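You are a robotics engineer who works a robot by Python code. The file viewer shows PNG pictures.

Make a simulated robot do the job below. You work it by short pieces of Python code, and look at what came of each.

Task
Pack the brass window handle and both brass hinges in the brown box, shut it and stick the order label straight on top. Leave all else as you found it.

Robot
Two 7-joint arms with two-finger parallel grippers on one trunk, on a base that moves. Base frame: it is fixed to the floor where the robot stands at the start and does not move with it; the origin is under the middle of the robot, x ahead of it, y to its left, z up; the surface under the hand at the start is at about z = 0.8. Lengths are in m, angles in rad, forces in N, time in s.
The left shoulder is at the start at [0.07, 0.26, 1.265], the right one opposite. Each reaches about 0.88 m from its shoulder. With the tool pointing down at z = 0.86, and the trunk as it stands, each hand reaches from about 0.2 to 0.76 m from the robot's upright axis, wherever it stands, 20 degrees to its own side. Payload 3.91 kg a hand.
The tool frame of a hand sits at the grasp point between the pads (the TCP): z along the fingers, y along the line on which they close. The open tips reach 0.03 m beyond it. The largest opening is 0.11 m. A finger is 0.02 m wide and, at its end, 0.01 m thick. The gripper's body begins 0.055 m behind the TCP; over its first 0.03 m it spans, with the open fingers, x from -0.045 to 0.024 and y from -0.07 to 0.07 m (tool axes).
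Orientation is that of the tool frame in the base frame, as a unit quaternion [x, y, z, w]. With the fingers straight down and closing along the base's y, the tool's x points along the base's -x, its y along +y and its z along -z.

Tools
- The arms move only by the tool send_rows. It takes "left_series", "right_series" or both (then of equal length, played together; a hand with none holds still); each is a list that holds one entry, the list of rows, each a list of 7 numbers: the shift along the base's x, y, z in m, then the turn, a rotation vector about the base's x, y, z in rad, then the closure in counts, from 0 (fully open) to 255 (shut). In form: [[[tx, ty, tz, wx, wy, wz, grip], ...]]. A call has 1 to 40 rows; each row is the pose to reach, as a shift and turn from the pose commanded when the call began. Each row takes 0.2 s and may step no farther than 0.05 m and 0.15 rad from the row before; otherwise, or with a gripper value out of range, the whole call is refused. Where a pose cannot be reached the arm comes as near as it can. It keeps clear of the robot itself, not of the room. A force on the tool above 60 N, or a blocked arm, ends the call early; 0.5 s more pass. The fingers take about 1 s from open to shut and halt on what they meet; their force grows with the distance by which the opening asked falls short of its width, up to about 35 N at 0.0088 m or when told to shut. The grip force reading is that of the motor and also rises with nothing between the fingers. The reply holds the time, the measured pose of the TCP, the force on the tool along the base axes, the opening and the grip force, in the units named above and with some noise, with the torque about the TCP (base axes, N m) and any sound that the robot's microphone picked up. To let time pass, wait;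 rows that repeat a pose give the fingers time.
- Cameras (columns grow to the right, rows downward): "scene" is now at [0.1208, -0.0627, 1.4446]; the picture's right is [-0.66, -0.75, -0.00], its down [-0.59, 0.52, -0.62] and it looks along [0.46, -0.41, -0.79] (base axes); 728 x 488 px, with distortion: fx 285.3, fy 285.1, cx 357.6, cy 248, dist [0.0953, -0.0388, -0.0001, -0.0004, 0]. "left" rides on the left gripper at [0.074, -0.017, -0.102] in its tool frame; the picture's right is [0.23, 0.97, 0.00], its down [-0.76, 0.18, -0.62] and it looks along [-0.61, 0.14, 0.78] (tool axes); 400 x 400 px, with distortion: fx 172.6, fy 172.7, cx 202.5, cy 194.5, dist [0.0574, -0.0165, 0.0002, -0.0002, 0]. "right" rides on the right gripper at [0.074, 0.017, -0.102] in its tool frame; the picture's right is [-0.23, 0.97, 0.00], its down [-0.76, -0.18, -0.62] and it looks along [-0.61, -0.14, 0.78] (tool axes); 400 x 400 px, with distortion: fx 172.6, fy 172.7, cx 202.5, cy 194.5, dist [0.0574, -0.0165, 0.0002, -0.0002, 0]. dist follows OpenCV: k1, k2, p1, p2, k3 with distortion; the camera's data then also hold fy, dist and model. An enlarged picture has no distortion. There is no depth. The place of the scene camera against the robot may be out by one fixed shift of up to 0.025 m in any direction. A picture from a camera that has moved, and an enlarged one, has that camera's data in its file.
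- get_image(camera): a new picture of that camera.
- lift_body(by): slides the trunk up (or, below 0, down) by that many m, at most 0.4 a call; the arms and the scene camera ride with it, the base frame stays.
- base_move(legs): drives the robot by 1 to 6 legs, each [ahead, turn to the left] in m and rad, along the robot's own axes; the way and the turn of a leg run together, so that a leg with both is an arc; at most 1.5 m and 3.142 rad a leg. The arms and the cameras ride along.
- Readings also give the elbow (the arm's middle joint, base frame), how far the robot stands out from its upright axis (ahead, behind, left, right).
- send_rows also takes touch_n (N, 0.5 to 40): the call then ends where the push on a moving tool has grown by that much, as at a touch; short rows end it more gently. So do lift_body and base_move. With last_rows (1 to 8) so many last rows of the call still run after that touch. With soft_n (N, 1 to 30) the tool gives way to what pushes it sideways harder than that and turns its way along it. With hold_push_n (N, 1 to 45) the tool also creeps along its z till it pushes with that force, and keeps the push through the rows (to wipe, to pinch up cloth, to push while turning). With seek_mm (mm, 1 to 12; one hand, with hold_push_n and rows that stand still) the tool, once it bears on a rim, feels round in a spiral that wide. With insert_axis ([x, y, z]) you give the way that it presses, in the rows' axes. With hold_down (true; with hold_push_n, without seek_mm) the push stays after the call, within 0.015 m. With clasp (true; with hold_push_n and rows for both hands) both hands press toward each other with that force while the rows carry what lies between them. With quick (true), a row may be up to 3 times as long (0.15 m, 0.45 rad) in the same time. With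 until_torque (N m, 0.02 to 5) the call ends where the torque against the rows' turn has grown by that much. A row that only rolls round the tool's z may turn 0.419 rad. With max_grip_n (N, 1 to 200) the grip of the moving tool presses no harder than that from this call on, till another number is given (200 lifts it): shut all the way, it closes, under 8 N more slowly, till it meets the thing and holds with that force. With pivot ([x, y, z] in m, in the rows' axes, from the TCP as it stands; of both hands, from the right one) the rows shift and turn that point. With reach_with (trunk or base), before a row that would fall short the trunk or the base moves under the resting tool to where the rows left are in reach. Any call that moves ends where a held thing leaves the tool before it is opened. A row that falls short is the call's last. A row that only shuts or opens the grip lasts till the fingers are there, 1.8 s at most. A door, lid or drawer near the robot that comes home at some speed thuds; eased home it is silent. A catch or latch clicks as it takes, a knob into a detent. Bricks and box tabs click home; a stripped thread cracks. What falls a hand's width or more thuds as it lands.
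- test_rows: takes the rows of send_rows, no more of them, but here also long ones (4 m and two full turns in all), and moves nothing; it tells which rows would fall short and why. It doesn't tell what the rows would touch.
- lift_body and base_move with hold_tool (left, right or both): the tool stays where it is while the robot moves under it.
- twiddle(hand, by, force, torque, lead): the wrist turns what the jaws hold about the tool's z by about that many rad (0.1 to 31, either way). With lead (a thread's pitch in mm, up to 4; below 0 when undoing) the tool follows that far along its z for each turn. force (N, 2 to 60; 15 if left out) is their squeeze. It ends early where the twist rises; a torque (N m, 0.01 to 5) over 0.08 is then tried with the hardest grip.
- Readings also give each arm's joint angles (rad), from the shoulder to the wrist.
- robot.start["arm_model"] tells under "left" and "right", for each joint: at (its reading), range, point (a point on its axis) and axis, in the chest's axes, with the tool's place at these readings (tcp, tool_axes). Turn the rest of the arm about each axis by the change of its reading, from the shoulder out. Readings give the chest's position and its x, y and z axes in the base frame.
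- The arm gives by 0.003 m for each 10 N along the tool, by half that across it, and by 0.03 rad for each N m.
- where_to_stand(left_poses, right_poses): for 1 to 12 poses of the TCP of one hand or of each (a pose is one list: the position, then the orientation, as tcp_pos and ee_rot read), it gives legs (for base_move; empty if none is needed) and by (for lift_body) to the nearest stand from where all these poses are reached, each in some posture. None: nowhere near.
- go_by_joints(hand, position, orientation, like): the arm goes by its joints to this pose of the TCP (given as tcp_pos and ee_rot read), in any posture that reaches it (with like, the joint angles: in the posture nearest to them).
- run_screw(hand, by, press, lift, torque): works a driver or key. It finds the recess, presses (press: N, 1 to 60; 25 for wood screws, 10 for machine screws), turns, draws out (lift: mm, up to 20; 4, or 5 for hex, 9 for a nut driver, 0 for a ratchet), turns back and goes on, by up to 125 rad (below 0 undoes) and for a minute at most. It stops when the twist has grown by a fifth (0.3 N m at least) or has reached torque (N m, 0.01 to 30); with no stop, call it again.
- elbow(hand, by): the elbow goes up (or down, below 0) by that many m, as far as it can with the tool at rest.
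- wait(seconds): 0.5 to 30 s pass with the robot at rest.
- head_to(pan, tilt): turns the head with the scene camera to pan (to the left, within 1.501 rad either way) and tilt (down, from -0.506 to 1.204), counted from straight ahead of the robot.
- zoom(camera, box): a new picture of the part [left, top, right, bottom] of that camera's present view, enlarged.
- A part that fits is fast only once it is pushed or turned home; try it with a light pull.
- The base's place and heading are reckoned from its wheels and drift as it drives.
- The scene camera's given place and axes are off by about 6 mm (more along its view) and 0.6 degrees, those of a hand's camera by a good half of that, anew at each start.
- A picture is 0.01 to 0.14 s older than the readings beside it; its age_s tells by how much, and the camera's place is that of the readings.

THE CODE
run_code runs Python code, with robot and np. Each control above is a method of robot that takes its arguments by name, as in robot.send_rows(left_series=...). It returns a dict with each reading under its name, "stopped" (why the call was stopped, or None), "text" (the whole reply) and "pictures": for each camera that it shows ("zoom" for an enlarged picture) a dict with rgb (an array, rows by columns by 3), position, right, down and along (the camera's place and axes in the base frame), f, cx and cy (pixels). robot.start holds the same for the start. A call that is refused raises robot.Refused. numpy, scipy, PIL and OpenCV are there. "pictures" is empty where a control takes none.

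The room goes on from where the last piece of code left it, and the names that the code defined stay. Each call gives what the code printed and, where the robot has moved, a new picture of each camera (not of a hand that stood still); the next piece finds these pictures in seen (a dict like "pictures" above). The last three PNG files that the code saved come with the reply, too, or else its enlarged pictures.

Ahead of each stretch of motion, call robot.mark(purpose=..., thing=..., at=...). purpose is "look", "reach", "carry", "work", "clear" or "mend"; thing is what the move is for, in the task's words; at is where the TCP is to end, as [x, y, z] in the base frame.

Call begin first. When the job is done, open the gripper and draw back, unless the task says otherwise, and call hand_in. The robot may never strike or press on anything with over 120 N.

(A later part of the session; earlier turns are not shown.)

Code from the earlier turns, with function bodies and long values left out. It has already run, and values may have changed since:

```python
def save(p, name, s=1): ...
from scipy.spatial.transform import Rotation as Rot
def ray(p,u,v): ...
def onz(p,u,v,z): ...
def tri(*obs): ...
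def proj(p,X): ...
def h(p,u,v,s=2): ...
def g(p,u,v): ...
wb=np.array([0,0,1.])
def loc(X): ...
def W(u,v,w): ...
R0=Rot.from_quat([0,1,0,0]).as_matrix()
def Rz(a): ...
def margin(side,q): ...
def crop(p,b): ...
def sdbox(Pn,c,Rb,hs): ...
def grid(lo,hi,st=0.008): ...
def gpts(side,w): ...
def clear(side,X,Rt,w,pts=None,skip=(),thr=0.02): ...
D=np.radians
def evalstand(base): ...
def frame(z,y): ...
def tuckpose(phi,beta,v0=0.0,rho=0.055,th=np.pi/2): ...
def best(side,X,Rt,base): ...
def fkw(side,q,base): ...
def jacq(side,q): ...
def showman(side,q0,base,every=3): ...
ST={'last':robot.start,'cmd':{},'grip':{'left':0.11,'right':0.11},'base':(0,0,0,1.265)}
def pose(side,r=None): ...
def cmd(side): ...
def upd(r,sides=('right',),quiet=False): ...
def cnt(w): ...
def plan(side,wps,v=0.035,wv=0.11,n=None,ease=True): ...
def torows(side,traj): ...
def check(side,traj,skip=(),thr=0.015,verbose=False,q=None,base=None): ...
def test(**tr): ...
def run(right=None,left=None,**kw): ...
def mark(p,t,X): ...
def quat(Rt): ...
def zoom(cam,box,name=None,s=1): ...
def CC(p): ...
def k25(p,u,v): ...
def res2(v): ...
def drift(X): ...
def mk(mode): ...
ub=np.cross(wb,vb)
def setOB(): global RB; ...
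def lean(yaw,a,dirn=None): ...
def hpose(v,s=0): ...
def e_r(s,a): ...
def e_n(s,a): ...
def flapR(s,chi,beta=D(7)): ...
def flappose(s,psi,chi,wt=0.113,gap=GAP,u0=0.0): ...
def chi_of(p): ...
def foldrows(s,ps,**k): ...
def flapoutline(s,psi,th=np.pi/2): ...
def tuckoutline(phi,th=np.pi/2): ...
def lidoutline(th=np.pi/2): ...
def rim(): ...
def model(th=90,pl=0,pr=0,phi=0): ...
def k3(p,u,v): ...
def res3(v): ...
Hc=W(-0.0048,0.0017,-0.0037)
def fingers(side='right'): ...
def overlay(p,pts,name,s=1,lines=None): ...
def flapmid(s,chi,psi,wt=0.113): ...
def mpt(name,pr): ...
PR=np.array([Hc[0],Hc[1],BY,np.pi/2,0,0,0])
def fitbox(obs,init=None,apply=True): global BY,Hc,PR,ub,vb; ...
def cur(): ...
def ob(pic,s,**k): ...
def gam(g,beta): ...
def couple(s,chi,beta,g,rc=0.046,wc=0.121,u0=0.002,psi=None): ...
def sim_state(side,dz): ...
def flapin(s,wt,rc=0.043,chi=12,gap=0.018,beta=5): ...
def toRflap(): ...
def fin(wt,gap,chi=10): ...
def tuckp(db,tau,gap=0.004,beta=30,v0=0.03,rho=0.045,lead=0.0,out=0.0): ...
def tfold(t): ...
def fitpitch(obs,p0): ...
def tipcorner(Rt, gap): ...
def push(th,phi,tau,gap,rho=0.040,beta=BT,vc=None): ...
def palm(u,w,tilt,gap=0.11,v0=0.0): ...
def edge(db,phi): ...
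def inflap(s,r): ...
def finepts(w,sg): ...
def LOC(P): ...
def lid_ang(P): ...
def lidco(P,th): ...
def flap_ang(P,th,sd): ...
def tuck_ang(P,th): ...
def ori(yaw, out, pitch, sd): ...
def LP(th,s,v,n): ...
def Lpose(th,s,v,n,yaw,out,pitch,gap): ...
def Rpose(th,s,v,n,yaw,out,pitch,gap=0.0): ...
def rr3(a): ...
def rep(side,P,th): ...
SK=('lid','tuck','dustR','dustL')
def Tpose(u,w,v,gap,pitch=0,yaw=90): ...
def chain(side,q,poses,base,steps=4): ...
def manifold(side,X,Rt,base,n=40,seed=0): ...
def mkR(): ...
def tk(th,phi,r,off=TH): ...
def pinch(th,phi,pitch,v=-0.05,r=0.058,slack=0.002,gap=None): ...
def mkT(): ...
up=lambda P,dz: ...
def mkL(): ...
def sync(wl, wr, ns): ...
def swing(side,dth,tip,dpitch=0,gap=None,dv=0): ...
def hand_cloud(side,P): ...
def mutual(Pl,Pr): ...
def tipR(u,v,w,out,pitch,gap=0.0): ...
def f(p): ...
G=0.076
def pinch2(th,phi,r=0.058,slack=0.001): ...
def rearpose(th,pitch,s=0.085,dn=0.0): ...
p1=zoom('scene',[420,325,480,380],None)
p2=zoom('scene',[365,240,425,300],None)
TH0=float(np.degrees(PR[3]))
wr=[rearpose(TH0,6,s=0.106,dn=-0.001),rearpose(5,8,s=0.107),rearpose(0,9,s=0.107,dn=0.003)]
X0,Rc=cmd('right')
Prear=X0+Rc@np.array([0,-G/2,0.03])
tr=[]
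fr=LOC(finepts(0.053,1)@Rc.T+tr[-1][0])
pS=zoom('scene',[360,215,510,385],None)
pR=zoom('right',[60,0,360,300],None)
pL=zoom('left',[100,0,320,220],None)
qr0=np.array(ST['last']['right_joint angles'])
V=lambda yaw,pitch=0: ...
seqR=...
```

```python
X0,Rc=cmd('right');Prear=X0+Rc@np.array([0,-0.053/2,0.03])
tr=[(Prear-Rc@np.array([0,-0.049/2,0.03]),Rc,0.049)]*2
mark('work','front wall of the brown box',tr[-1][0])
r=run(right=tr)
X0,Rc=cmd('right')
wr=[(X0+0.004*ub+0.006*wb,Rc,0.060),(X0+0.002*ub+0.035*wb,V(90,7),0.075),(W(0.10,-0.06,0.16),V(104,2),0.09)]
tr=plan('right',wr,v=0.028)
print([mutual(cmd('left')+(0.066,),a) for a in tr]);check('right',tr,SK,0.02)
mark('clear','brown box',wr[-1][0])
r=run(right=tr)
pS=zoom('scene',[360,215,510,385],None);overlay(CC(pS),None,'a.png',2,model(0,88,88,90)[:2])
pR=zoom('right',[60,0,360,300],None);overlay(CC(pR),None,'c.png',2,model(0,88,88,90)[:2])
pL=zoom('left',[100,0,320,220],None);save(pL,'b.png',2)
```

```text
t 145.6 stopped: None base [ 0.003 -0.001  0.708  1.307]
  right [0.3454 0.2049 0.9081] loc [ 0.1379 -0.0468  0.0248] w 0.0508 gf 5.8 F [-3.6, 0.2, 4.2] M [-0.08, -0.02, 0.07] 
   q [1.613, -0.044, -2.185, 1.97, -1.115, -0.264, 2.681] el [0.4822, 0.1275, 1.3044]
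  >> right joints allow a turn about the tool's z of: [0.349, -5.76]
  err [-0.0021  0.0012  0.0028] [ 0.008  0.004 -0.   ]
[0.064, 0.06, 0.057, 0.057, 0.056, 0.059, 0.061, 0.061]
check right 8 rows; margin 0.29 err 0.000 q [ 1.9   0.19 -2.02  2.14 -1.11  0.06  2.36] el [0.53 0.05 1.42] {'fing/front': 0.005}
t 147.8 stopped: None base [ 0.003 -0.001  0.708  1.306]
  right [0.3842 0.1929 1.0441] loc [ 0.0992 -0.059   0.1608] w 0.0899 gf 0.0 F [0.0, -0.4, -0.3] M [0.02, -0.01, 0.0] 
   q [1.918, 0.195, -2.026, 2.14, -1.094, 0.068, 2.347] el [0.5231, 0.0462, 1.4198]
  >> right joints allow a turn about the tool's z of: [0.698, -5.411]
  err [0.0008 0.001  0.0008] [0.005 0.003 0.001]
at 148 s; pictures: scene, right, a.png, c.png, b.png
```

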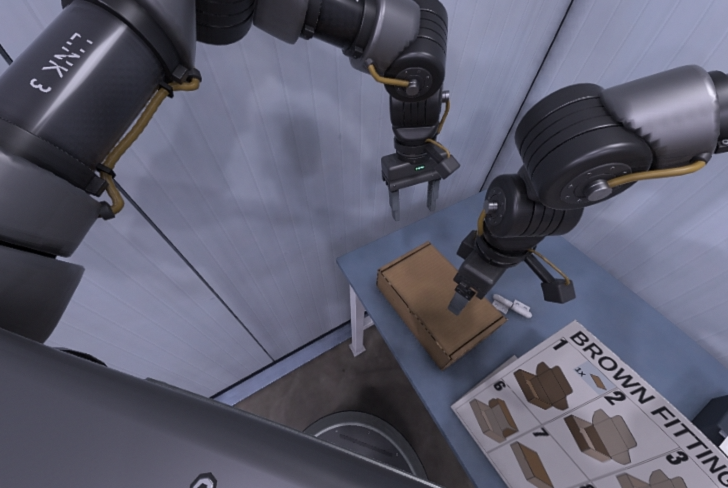

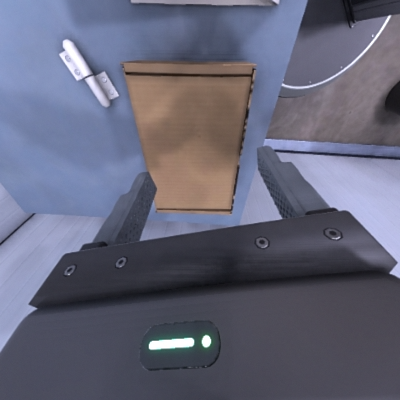

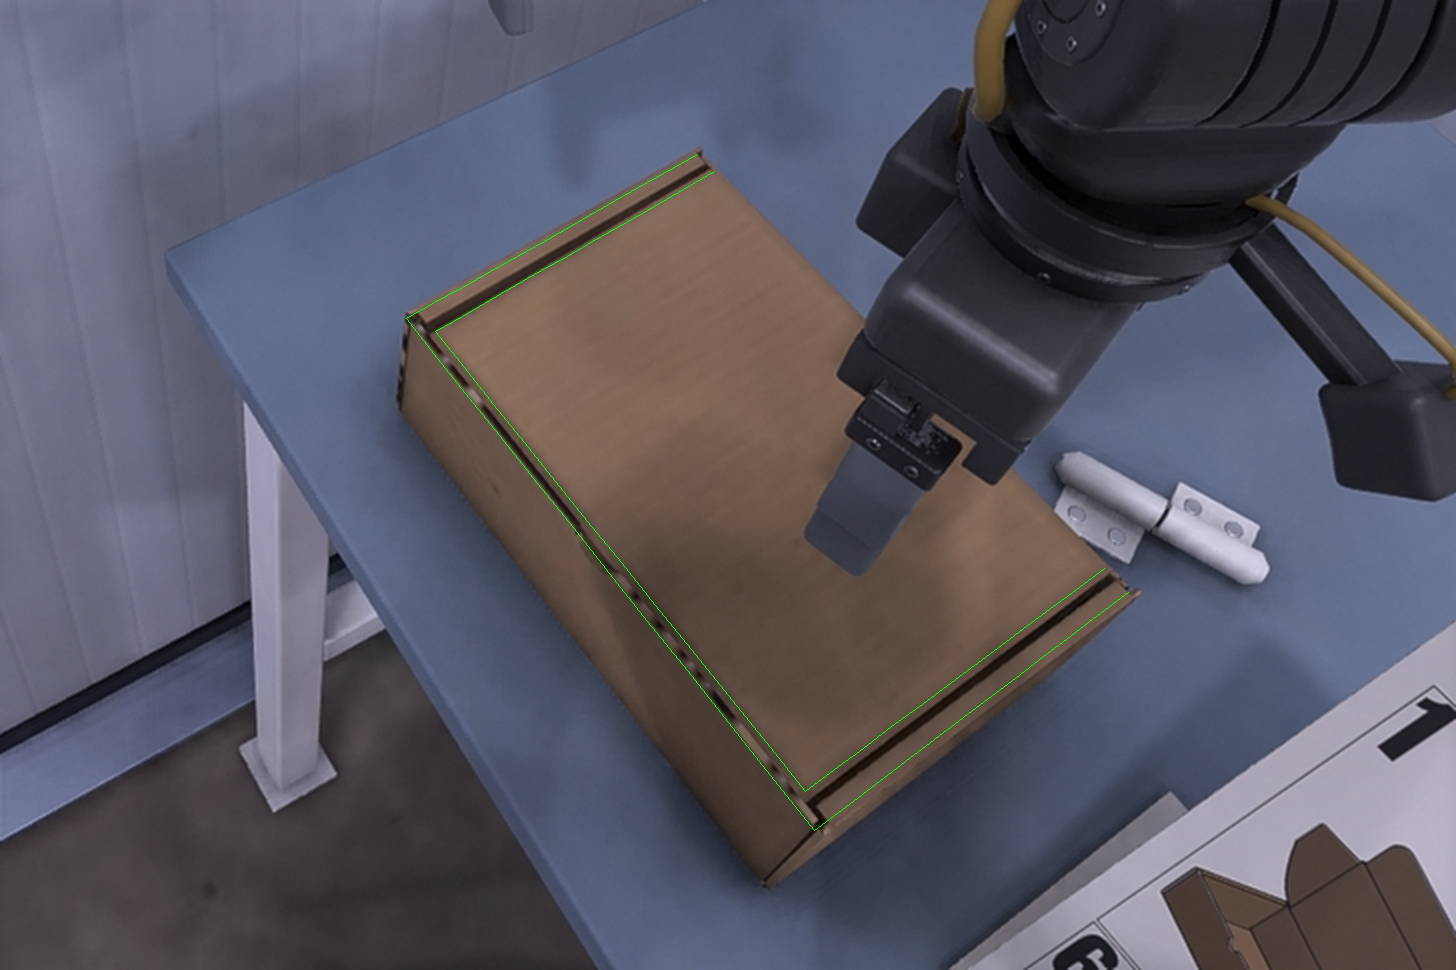

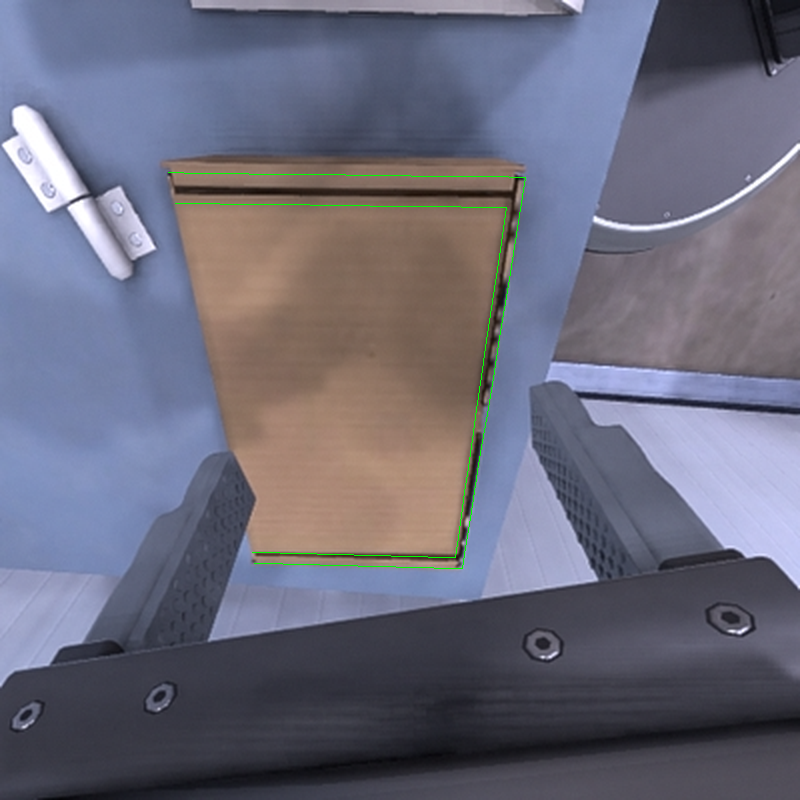

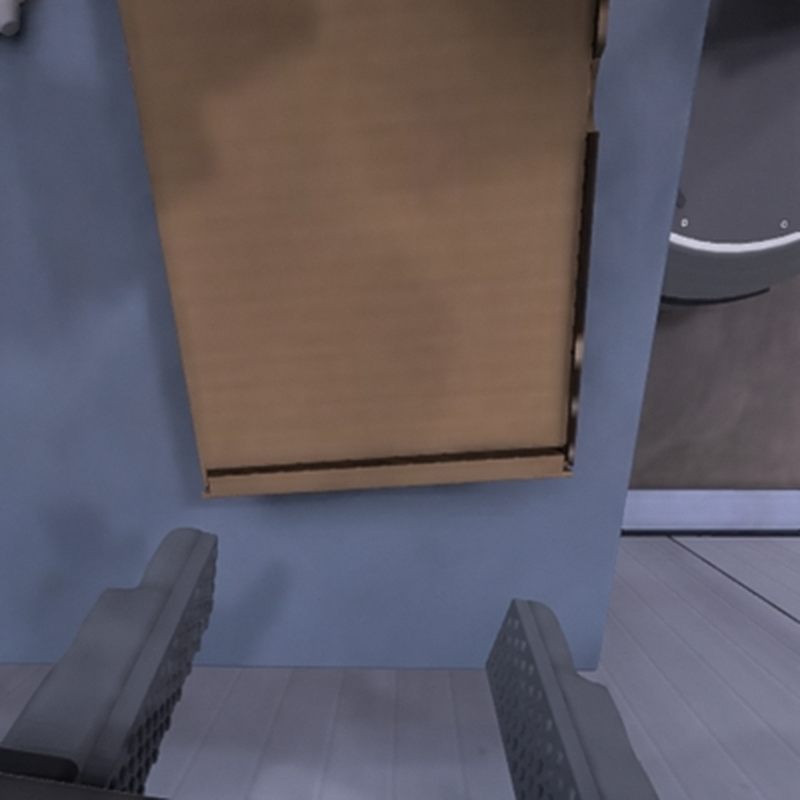

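```python
fitbox(ob(pS,2,FLtop=(405,314),FRtop=(822,833),FLbot=(398,408),FRbot=(768,886),BLtop=(700,148),BRtop=(1140,592))+ob(pR,2,FRtop=(525,166),BRtop=(163,161),FLtop=(462,568),BLtop=(251,563)),dict(th=0,pl=88,pr=88,phi=90))
mark('look','order label',pose('right')[0])
r=upd(robot.head_to(pan=-0.5,tilt=0.92),())
p0=dict(robot.get_image(camera='scene')['pictures']['scene']);print(p0['position'])
LB=np.array([(0.6115,-0.215,0.875),(0.609,-0.291,0.875),(0.7226,-0.296,0.875),(0.7256,-0.220,0.875)])
c=proj(p0,LB).mean(0);print(c)
pD=zoom('scene',[int(c[0])-60,int(c[1])-45,int(c[0])+60,int(c[1])+45],None);overlay(CC(pD),LB,'a.png',2)
```

```text
shift [-0.0023 -0.0008] yaw 0.2 th 0.0 pl 88.0 pr 88.0 phi 90.0 res {'FLtop': 2.0, 'FRtop': 1.5, 'FLbot': 0.4, 'FRbot': 1.6, 'BLtop': 1.4, 'BRtop': 1.7}
t 149.3 stopped: None base [ 0.003 -0.001  0.708  1.306]
[0.1295 0.052  1.4838]
[515.6563 249.8223]
at 149 s; pictures: scene, a.png
```

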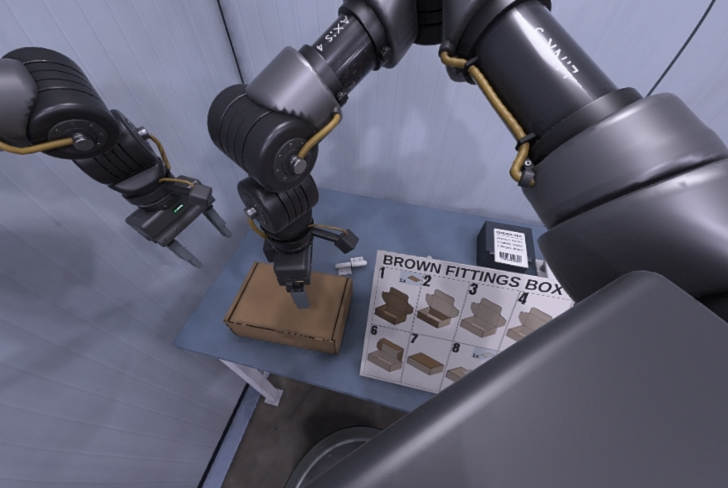

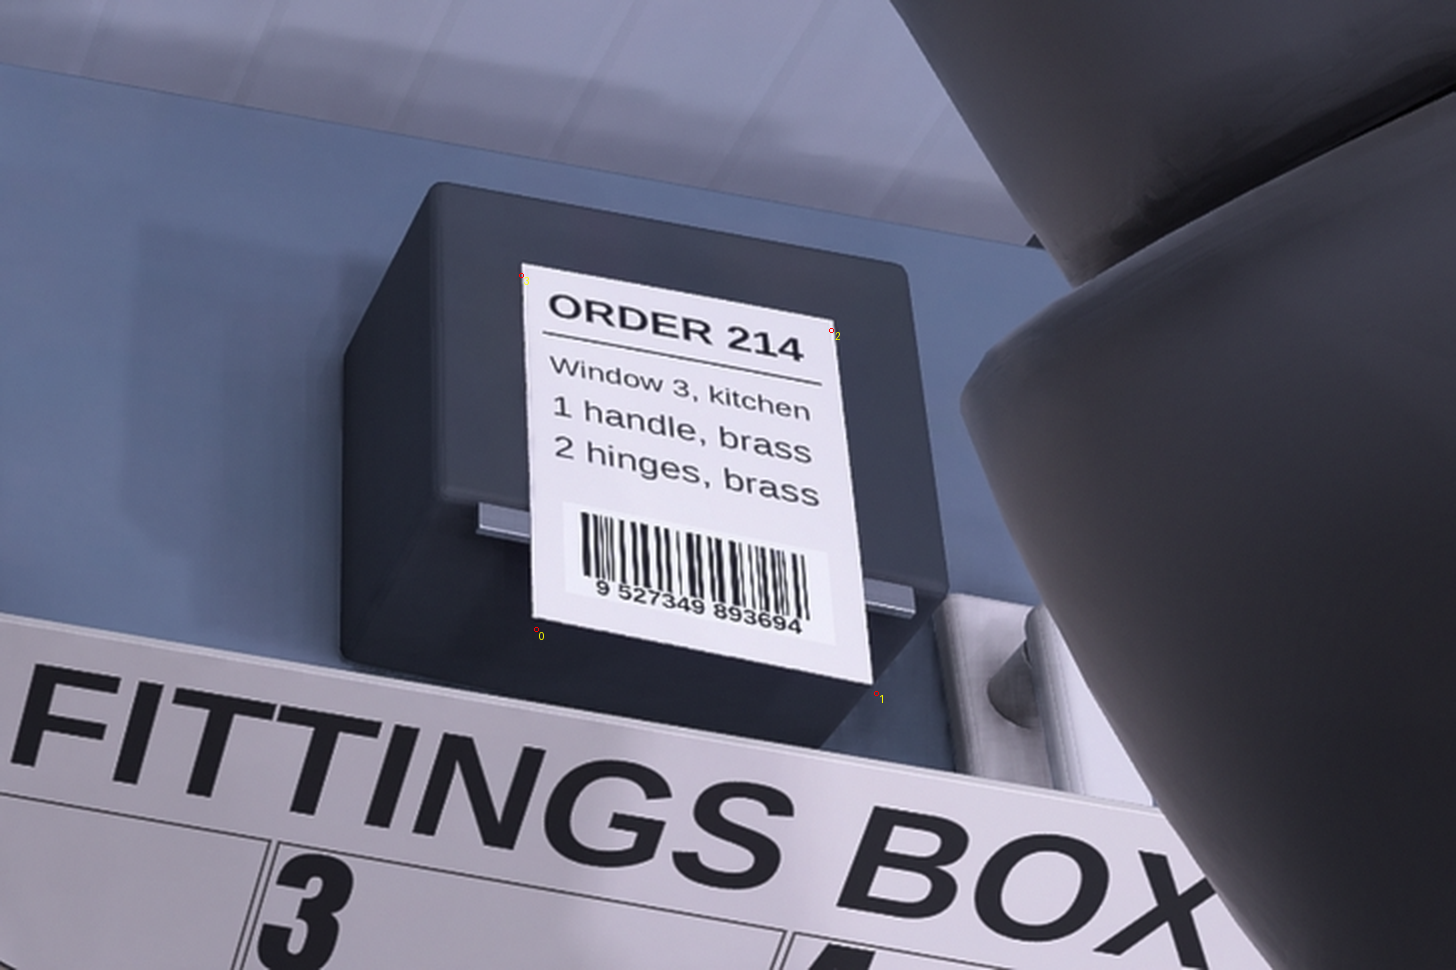

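```python
LPX=dict(FL=(533,617),FR=(872,685),BR=(833,321),BL=(521,263),barL=(478,532),barR=(915,617))
for z in(0.875,0.879):
    print(z,{k:onz(*h(CC(pD),*v),z)[:2].round(4).tolist() for k,v in LPX.items()})
wr=[(np.array([0.53,0.13,1.075]),V(130),0.095),(np.array([0.615,-0.06,1.05]),V(160),0.095),(np.array([0.626,-0.25,0.965]),V(177.5),0.095)]
tr=plan('right',wr,v=0.036)
wl=[(np.array([0.36,0.355,1.20]),V(68),0.08),(np.array([0.215,0.307,1.39]),V(52),0.11)]
tl=plan('left',wl,n=len(tr))
print(len(tr),len(tl),[mutual(a,b) for a,b in zip(tl,tr)])
check('right',tr,SK,0.06,True);check('left',tl,SK,0.06,True);test(left=tl,right=tr)
```

```text
0.875 {'FL': [0.6151, -0.2144], 'FR': [0.6112, -0.2903], 'BR': [0.7259, -0.2966], 'BL': [0.73, -0.2202], 'barL': [0.6383, -0.2034], 'barR': [0.6335, -0.3031]}
0.879 {'FL': [0.6119, -0.2127], 'FR': [0.608, -0.2881], 'BR': [0.7219, -0.2943], 'BL': [0.726, -0.2185], 'barL': [0.635, -0.2018], 'barR': [0.6302, -0.3008]}
19 19 [0.058, 0.055, 0.07, 0.096, 0.124, 0.152, 0.186, 0.224, 0.263, 0.303, 0.343, 0.379, 0.412, 0.442, 0.474, 0.509, 0.545, 0.57, 0.583]
   [0.397 0.19  1.047] [ 1.92  0.22 -2.04  2.13 -1.09  0.08  2.28] 0.0 {}
   [0.424 0.184 1.055] [ 1.94  0.28 -2.06  2.1  -1.09  0.11  2.11] 0.0 {}
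   [0.458 0.172 1.064] [ 1.97  0.37 -2.09  2.07 -1.09  0.15  1.9 ] 0.0 {}
   [0.489 0.158 1.07 ] [ 2.    0.44 -2.12  2.03 -1.09  0.19  1.7 ] 0.0 {'fing/sheet': 0.049}
   [0.515 0.142 1.074] [ 2.02  0.5  -2.16  2.01 -1.09  0.21  1.52] 0.0 {'fing/sheet': 0.035}
   [0.536 0.124 1.075] [ 2.04  0.56 -2.19  2.   -1.09  0.21  1.35] 0.0 {'fing/sheet': 0.039}
   [0.555 0.1   1.073] [ 2.05  0.62 -2.23  2.   -1.09  0.21  1.19] 0.0 {'fing/sheet': 0.055}
   [0.572 0.071 1.071] [ 2.08  0.7  -2.27  2.01 -1.09  0.2   1.02] 0.0 {}
   [0.588 0.038 1.066] [ 2.1   0.79 -2.32  2.02 -1.1   0.18  0.85] 0.0 {}
   [0.601 0.003 1.061] [ 2.13  0.87 -2.37  2.03 -1.11  0.16  0.68] 0.0 {}
   [ 0.61  -0.031  1.055] [ 2.16  0.96 -2.41  2.04 -1.13  0.14  0.51] 0.0 {}
   [ 0.615 -0.063  1.049] [ 2.19  1.05 -2.45  2.05 -1.15  0.12  0.37] 0.0 {}
   [ 0.618 -0.094  1.041] [ 2.22  1.13 -2.49  2.05 -1.18  0.09  0.23] 0.0 {}
   [ 0.621 -0.125  1.03 ] [ 2.25  1.22 -2.53  2.04 -1.2   0.06  0.09] 0.0 {}
   [ 0.623 -0.156  1.017] [ 2.27  1.32 -2.55  2.02 -1.24  0.02 -0.06] 0.0 {}
   [ 0.625 -0.187  1.001] [ 2.28  1.41 -2.55  1.99 -1.28 -0.02 -0.22] 0.0 {}
   [ 0.626 -0.218  0.984] [ 2.28  1.51 -2.55  1.94 -1.31 -0.06 -0.38] 0.0 {}
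   [ 0.626 -0.239  0.971] [ 2.29  1.58 -2.54  1.9  -1.33 -0.09 -0.49] 0.0 {}
   [ 0.626 -0.25   0.965] [ 2.28  1.61 -2.54  1.88 -1.34 -0.1  -0.54] 0.0 {'fing/disp': 0.056}
check right 19 rows; margin 0.02 err 0.000 q [ 2.28  1.61 -2.54  1.88 -1.34 -0.1  -0.54] el [ 0.49 -0.43  1.29] {'fing/sheet': 0.035, 'fing/disp': 0.056}
   [0.404 0.384 1.073] [ 1.93  0.05 -2.15  1.44 -0.89  0.54 -2.67] 0.0 {'fore/wallL': 0.053, 'elbow/wallL': 0.028, 'upper/wallL': 0.05}
   [0.4   0.38  1.089] [ 1.97  0.04 -2.14  1.48 -0.92  0.54 -2.66] 0.0 {'fore/wallL': 0.059, 'elbow/wallL': 0.034, 'upper/wallL': 0.056}
   [0.394 0.375 1.111] [ 2.02  0.03 -2.13  1.52 -0.95  0.54 -2.64] 0.0 {'elbow/wallL': 0.042}
   [0.387 0.371 1.133] [ 2.08  0.03 -2.12  1.56 -0.98  0.55 -2.62] 0.0 {'elbow/wallL': 0.05}
   [0.38  0.366 1.154] [ 2.13  0.02 -2.1   1.59 -1.01  0.57 -2.61] 0.0 {'elbow/wallL': 0.058}
   [0.372 0.361 1.174] [ 2.18  0.02 -2.08  1.63 -1.03  0.59 -2.6 ] 0.0 {}
   [0.363 0.356 1.194] [ 2.22  0.03 -2.07  1.66 -1.05  0.61 -2.6 ] 0.0 {}
   [0.354 0.352 1.213] [ 2.27  0.05 -2.04  1.68 -1.06  0.64 -2.61] 0.0 {}
   [0.343 0.347 1.232] [ 2.31  0.06 -2.02  1.71 -1.07  0.68 -2.61] 0.0 {}
   [0.332 0.343 1.251] [ 2.35  0.08 -2.    1.74 -1.08  0.71 -2.62] 0.0 {}
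   [0.321 0.338 1.27 ] [ 2.39  0.1  -1.98  1.77 -1.09  0.75 -2.63] 0.0 {}
   [0.308 0.334 1.288] [ 2.44  0.12 -1.96  1.79 -1.1   0.78 -2.65] 0.0 {}
   [0.294 0.329 1.306] [ 2.48  0.14 -1.94  1.82 -1.11  0.82 -2.66] 0.0 {}
   [0.28  0.325 1.323] [ 2.52  0.16 -1.92  1.84 -1.12  0.86 -2.68] 0.0 {}
   [0.265 0.32  1.34 ] [ 2.57  0.19 -1.9   1.87 -1.13  0.9  -2.7 ] 0.0 {}
   [0.249 0.316 1.357] [ 2.61  0.21 -1.89  1.89 -1.14  0.94 -2.73] 0.0 {}
   [0.233 0.312 1.373] [ 2.66  0.24 -1.87  1.91 -1.16  0.98 -2.76] 0.0 {}
   [0.221 0.309 1.385] [ 2.69  0.26 -1.86  1.92 -1.16  1.02 -2.78] 0.0 {}
   [0.215 0.307 1.39 ] [ 2.71  0.27 -1.85  1.93 -1.17  1.03 -2.79] 0.0 {}
check left 19 rows; margin 0.21 err 0.000 q [ 2.71  0.27 -1.85  1.93 -1.17  1.03 -2.79] el [-0.03  0.4   1.64] {'fore/wallL': 0.053, 'elbow/wallL': 0.028, 'upper/wallL': 0.05}
every row is in reach
at 149 s; pictures: scene
```

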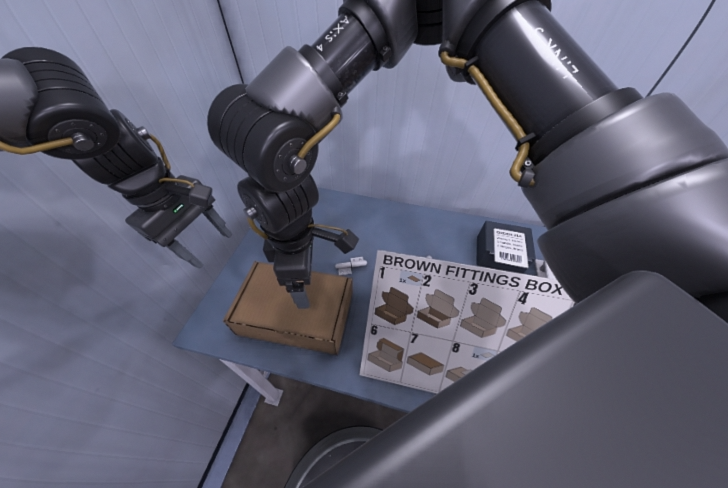

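```python
wr[-1]=(np.array([0.624,-0.252,0.952]),V(177.2),0.095)
tr=plan('right',wr,n=19);tl=plan('left',wl,n=len(tr))
check('right',tr,SK,0.04);test(left=tl,right=tr)
mark('reach','order label',[0.623,-0.252,0.90])
r=run(right=tr,left=tl)
pR=zoom('right',[60,0,340,280],None);overlay(CC(pR),LB,'a.png',2,fingers('right'))
pD2=zoom('scene',[455,190,575,300],None);overlay(CC(pD2),LB,'b.png',2,fingers('right'))
```

```text
check right 19 rows; margin 0.02 err 0.000 q [ 2.23  1.6  -2.55  1.88 -1.28 -0.11 -0.55] el [ 0.49 -0.43  1.29] {'fing/sheet': 0.035}
every row is in reach
t 153.4 stopped: None base [ 0.003 -0.001  0.708  1.306]
  right [ 0.6249 -0.2535  0.9511] loc [-0.1376 -0.5054  0.0678] w 0.0945 gf 0.0 F [0.0, 0.4, 0.4] M [0.0, 0.01, 0.0] 
   q [2.032, 1.581, -2.368, 1.854, -1.26, -0.094, -0.555] el [0.4872, -0.4253, 1.2969]
  left [0.2159 0.3057 1.3863] loc [0.2694 0.0553 0.503 ] w 0.1099 gf 0.0 F [0.0, 0.3, 0.6] M [0.01, -0.03, 0.03] 
   q [2.684, 0.264, -1.836, 1.925, -1.183, 1.023, -2.787] el [-0.03, 0.4065, 1.6373]
  >> left joints allow a turn about the tool's z of: [0.349, -5.76]
  >> right joints allow a turn about the tool's z of: [3.491, -2.443]
  err [ 0.0009 -0.0015 -0.0009] [-0.01   0.01   0.003]
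  err [ 0.0009 -0.0013 -0.0037] [-0.005  0.002  0.002]
at 153 s; pictures: scene, right, left, a.png, b.png
```

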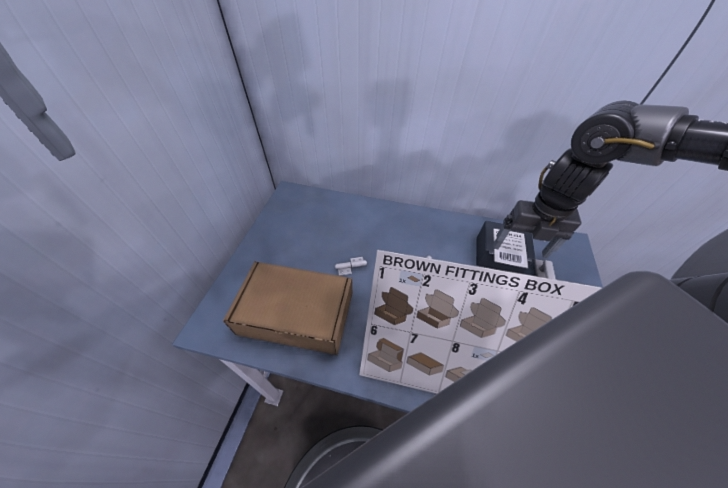

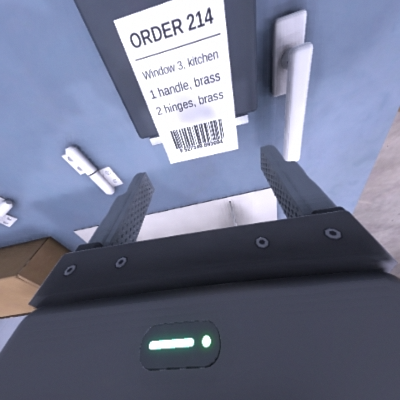

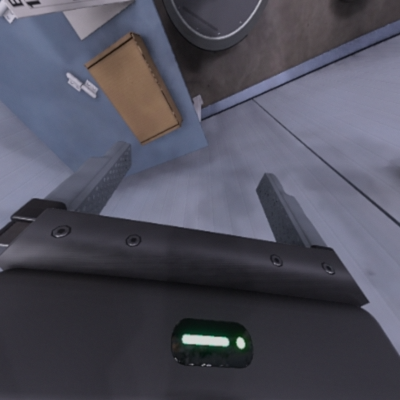

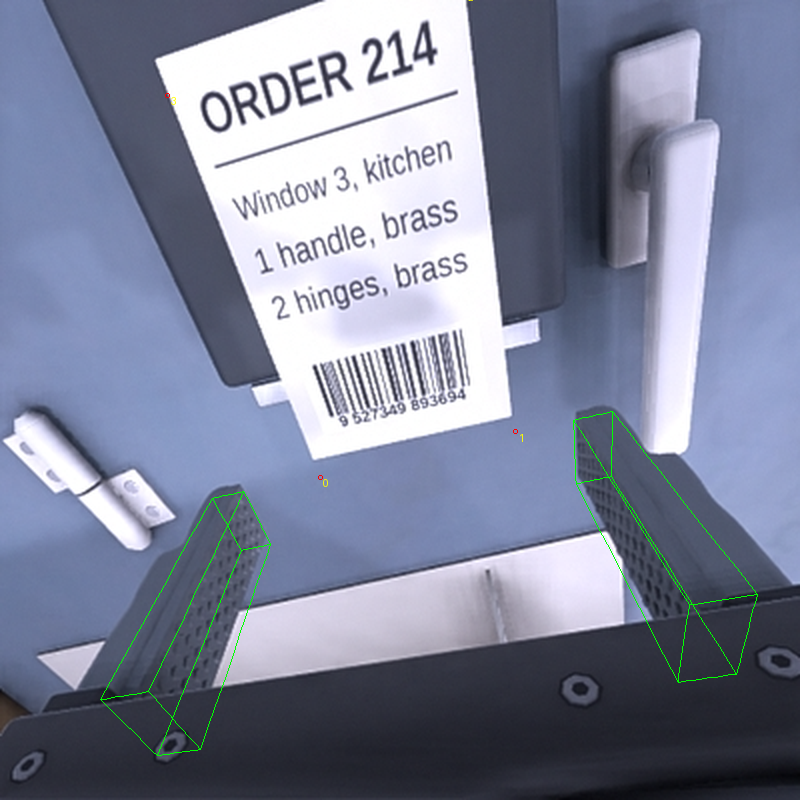

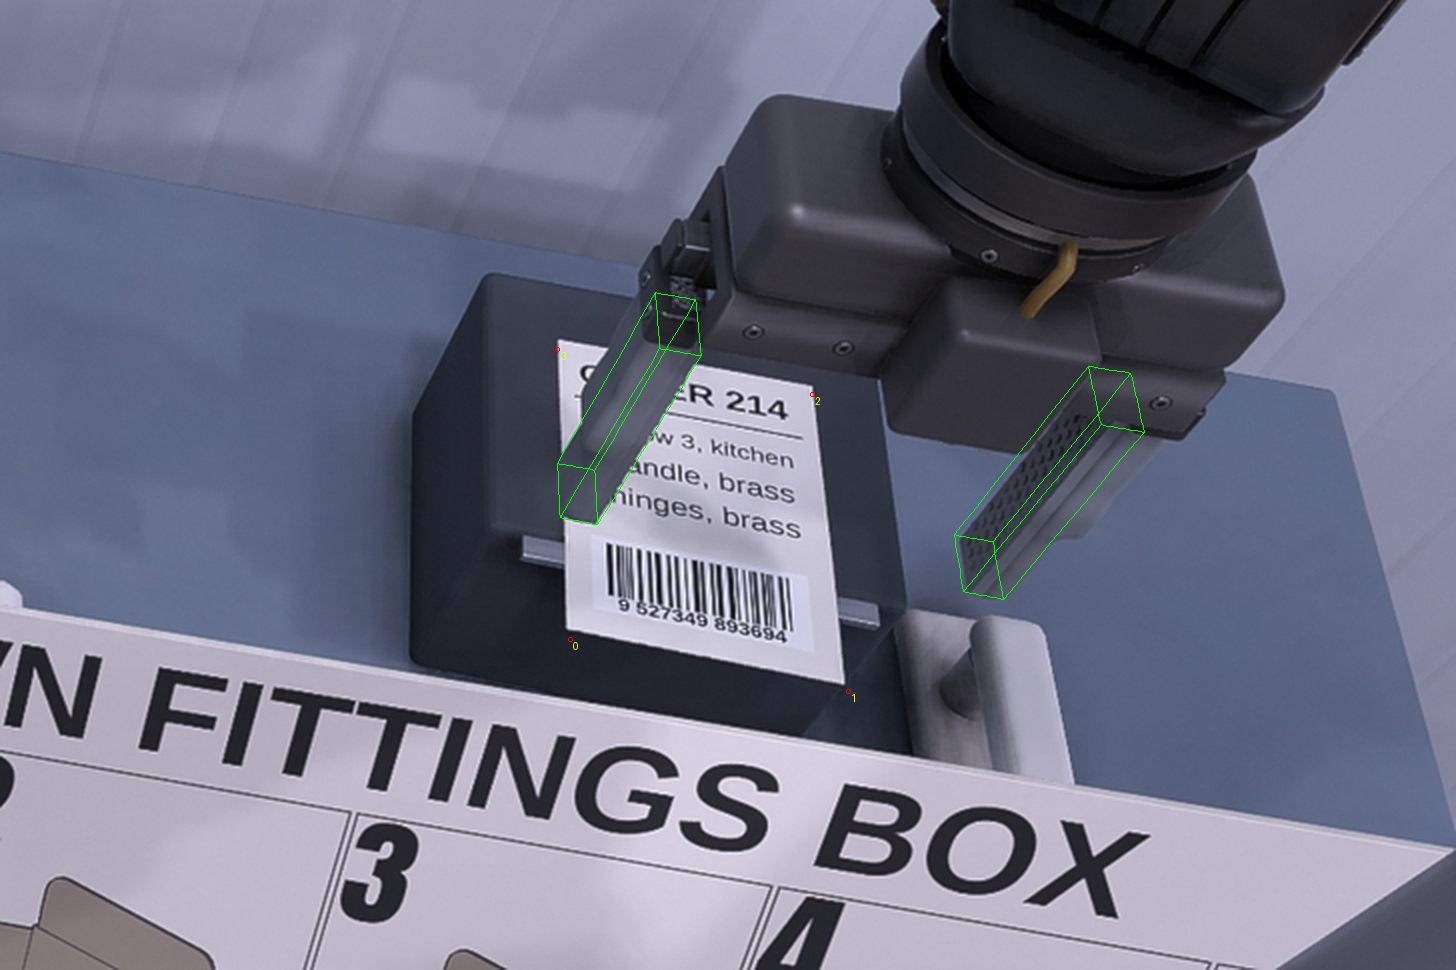

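```python
RPX=dict(FL=(314,460),FR=(513,416),BL=(155,60),barL=(260,406),barR=(540,341))
LT={}
for k,v in RPX.items():
    X,e=tri(h(CC(pD),*LPX[k]),h(CC(pR),*v));LT[k]=X;print(k,X.round(4),e)
print('w',np.linalg.norm(LT['FL']-LT['FR']),'len',np.linalg.norm(LT['FL']-LT['BL']))
d=LT['BL']-LT['FL'];print('yaw',np.degrees(np.arctan2(d[1],d[0])));d=LT['FL']-LT['FR'];print(np.degrees(np.arctan2(-d[0],d[1])))
for z in(0.872,0.875): print(z,{k:onz(*h(CC(pR),*v),z)[:2].round(4).tolist() for k,v in RPX.items()})
pR2=zoom('right',[135,100,275,200],None);overlay(CC(pR2),None,'a.png',1.5,fingers('right'))
pR3=zoom('right',[90,0,270,180],None);save(pR3,'b.png',2)
print(pose('right'),pR['position'])
```

```text
FL [ 0.6177 -0.2151  0.8722] [0.0006, 0.0006]
FR [ 0.6137 -0.2916  0.8719] [0.0004, 0.0004]
BL [ 0.732  -0.2206  0.8735] [0.0005, 0.0005]
barL [ 0.6426 -0.2046  0.8705] [0.0009, 0.0009]
barR [ 0.6371 -0.3048  0.8708] [0.0006, 0.0006]
w 0.07661376847290101 len 0.11448325911659415
yaw -2.733548344431745
-2.9519532703072375
0.872 {'FL': [0.6179, -0.2145], 'FR': [0.6139, -0.2913], 'BL': [0.7327, -0.2197], 'barL': [0.6435, -0.2044], 'barR': [0.6378, -0.304]}
0.875 {'FL': [0.6193, -0.2155], 'FR': [0.6154, -0.291], 'BL': [0.7321, -0.2206], 'barL': [0.6445, -0.2055], 'barR': [0.6389, -0.3035]}
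(array([ 0.6249, -0.2535,  0.9511]), array([[ 0.9989, -0.0459, -0.0102],
       [-0.046 , -0.9989, -0.0098],
       [-0.0098,  0.0102, -0.9999]])) [ 0.6981 -0.273   1.0514]
at 153 s; pictures: a.png, b.png
```

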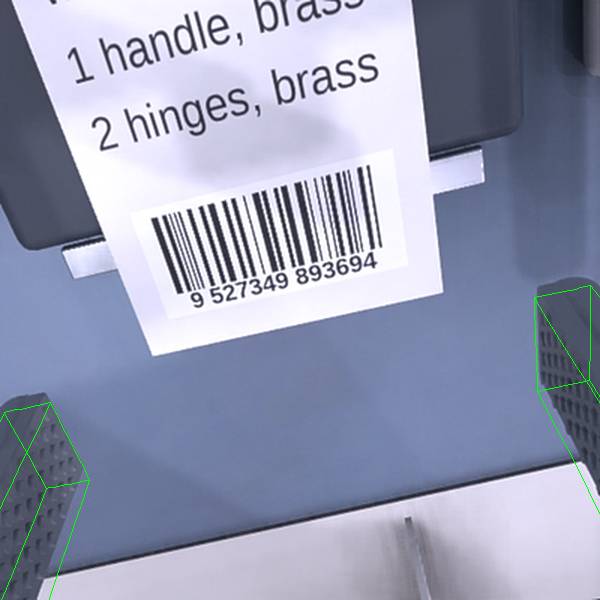

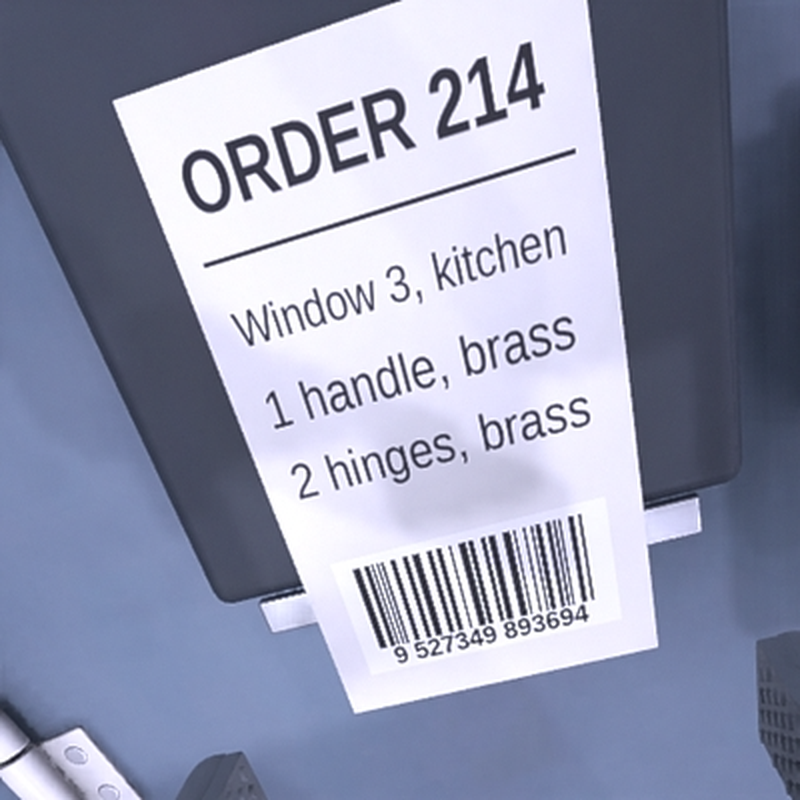

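```python
ST['cmd']={}
LY=-2.85;lx=np.array([np.cos(D(LY)),np.sin(D(LY)),0]);ly=np.array([-lx[1],lx[0],0])
LF=(LT['FL']+LT['FR'])/2;LF[2]=0.8725
XG=LF+0.0095*lx+[0,0,0.024];RG=V(180+LY)
tr=plan('right',[(XG+[0,0,0.02],RG,0.088),(XG,RG,0.083)],v=0.014)
tr=[(X,Rt,0.095 if i<1 else 0.089 if i<4 else 0.083) for i,(X,Rt,w) in enumerate(tr)]
check('right',tr,SK,0.02);test(right=tr)
mark('reach','order label',XG)
r=run(right=tr,touch_n=4)
pR=zoom('right',[110,90,300,230],None);overlay(CC(pR),list(LT.values()),'a.png',2,fingers('right'))
pD2=zoom('scene',[480,215,550,285],None);overlay(CC(pD2),list(LT.values()),'b.png',1.5,fingers('right'))
```

```text
check right 6 rows; margin 0.08 err 0.000 q [ 1.88  1.5  -2.49  1.8  -0.97 -0.11 -0.56] el [ 0.51 -0.41  1.3 ] {'fing/disp': 0.003}
every row is in reach
t 156.1 stopped: None base [ 0.003 -0.001  0.708  1.303]
  right [ 0.6234 -0.2526  0.8983] loc [-0.1361 -0.5045  0.015 ] w 0.0828 gf 0.1 F [0.6, 0.0, 0.9] M [-0.01, -0.03, -0.01] 
   q [1.876, 1.513, -2.452, 1.803, -0.998, -0.112, -0.567] el [0.5006, -0.4106, 1.2919]
  >> right joints allow a turn about the tool's z of: [3.491, -2.443]
  err [-0.0018  0.0013  0.0018] [ 0.004 -0.006  0.004]
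at 156 s; pictures: scene, right, a.png, b.png
```

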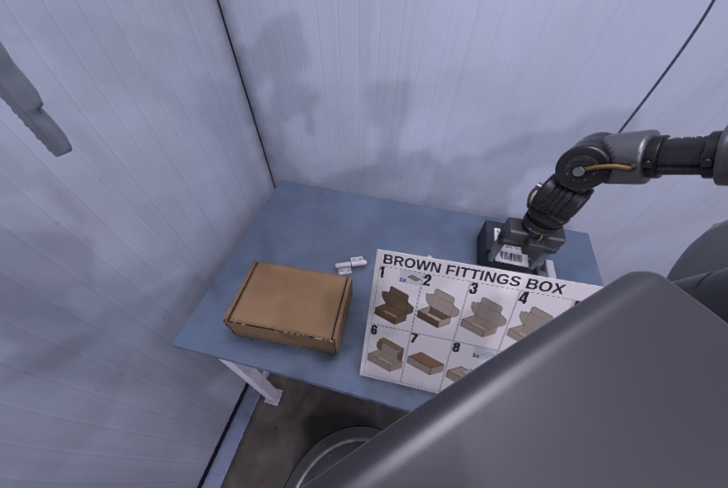

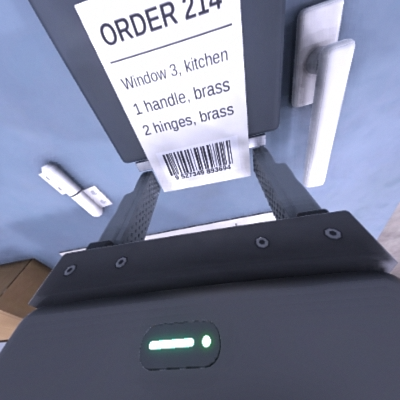

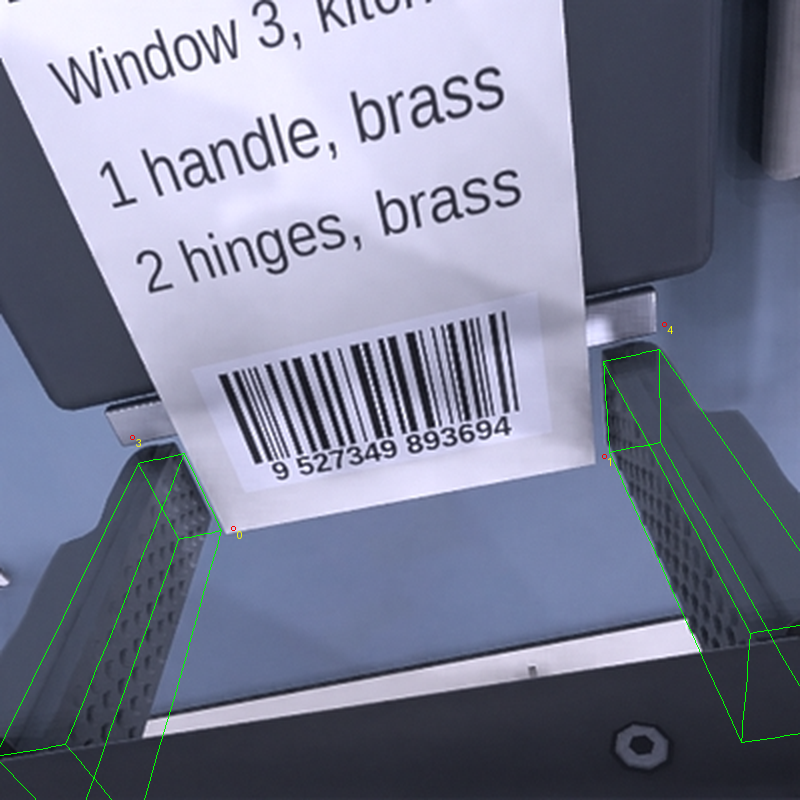

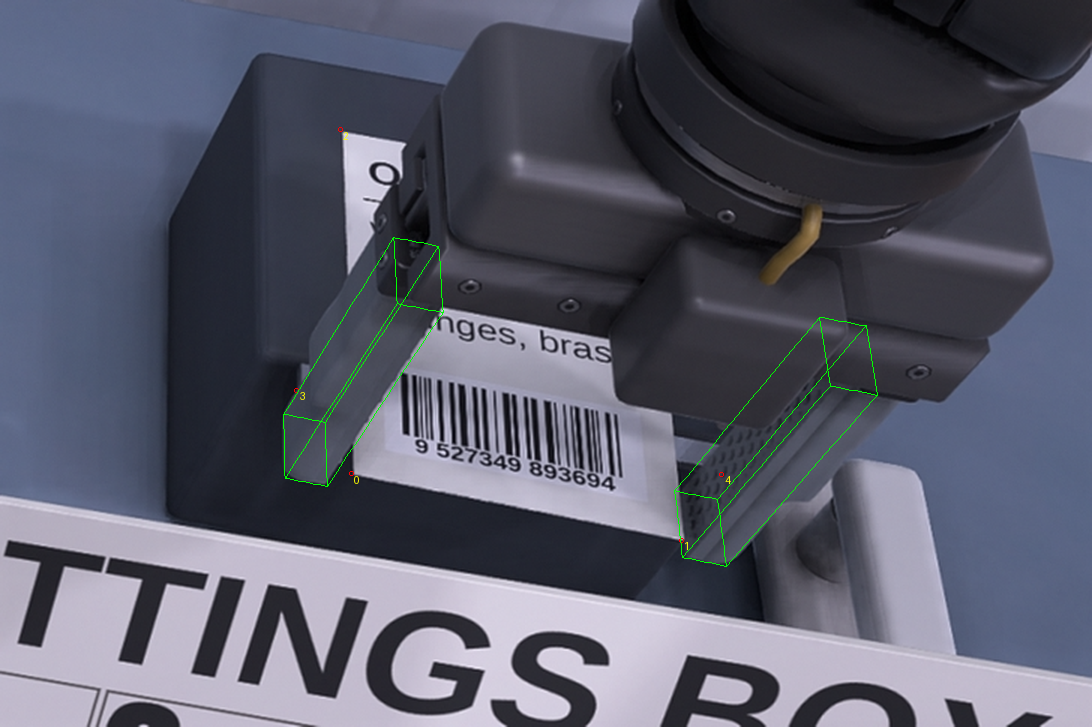

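```python
CT={'right':(np.array([0.074,0.017,-0.102]),np.array([[-0.23,0.97,0],[-0.76,-0.18,-0.62],[-0.61,-0.14,0.78]]))}
def toolframe_of(pic):
    # tool pose that belongs to a hand picture, from a full picture taken at the same stand-still
    full=robot.get_image(camera='right');pf=full['pictures']['right'];return full,pf
full,pf=toolframe_of(pR);print([k for k in full.keys()])
Xt,Rt_=pose('right');print(Xt,pR['position'],pf['position'],Rt_.T@(pf['position']-Xt),Rt_.T@(pR['position']-Xt))
def tray(pic,u,v,s=2):
    o,d=ray(*h(CC(pic),u,v,s));X=pic['position']-Rt_@CT['right'][0];return Rt_.T@(o-X),Rt_.T@d
a,b=tray(pR,226,534),tray(pR,595,464)
for z in(0.021,0.023,0.025,0.027):
    A=a[0]+a[1]*(z-a[0][2])/a[1][2];B=b[0]+b[1]*(z-b[0][2])/b[1][2];print(z,A.round(4),B.round(4),np.linalg.norm(A-B).round(4),((A+B)/2).round(4))
for k,(u_,v_),(u2,v2) in(('FL',(226,534),(355,477)),('FR',(595,464),(682,539))):
    X,e=tri(h(CC(pR),u_,v_),g(CC(pD2),u2,v2));print(k,X.round(4),e,(Rt_.T@(X-Xt)).round(4))
```

```text
['stopped', 'text', 'taken', 'pictures']
[ 0.6234 -0.2526  0.8983] [ 0.6958 -0.2728  0.9994] [ 0.6958 -0.2728  0.9994] [ 0.0738  0.0164 -0.1007] [ 0.0738  0.0164 -0.1007]
0.021 [-0.0056 -0.0368  0.021 ] [-0.0066  0.0376  0.021 ] 0.0744 [-0.0061  0.0004  0.021 ]
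0.023 [-0.007  -0.0377  0.023 ] [-0.0079  0.0379  0.023 ] 0.0756 [-0.0075  0.0001  0.023 ]
0.025 [-0.0084 -0.0386  0.025 ] [-0.0093  0.0383  0.025 ] 0.0769 [-0.0088 -0.0002  0.025 ]
0.027 [-0.0097 -0.0395  0.027 ] [-0.0107  0.0386  0.027 ] 0.0781 [-0.0102 -0.0004  0.027 ]
FL [ 0.6168 -0.2145  0.8731] [0.0013, 0.0013] [-0.0084 -0.0376  0.0253]
FR [ 0.6131 -0.2903  0.8734] [0.0008, 0.0008] [-0.0087  0.0382  0.0247]
at 156 s; pictures: none, as the robot has not moved
```

```python
X0,Rc=cmd('right')
mark('reach','order label',X0)
r=run(right=[(X0,Rc,0.0785),(X0,Rc,0.074),(X0,Rc,0.074)])
pR=zoom('right',[110,90,300,230],None);save(pR,'a.png',2)
pD2=zoom('scene',[480,215,550,285],None);save(pD2,'b.png',1.5)
```

```text
t 157.1 stopped: None base [ 0.003 -0.001  0.708  1.303]
  right [ 0.6255 -0.2531  0.8985] loc [-0.1382 -0.505   0.0152] w 0.0759 gf 3.8 F [-0.9, 0.1, 1.6] M [0.03, -0.02, -0.01] 
   q [1.878, 1.515, -2.45, 1.801, -1.002, -0.11, -0.569] el [0.5006, -0.4106, 1.2919]
  >> right joints allow a turn about the tool's z of: [3.491, -2.443]
  err [0.0003 0.0008 0.002 ] [ 0.002 -0.004  0.002]
at 157 s; pictures: scene, right, a.png, b.png
```

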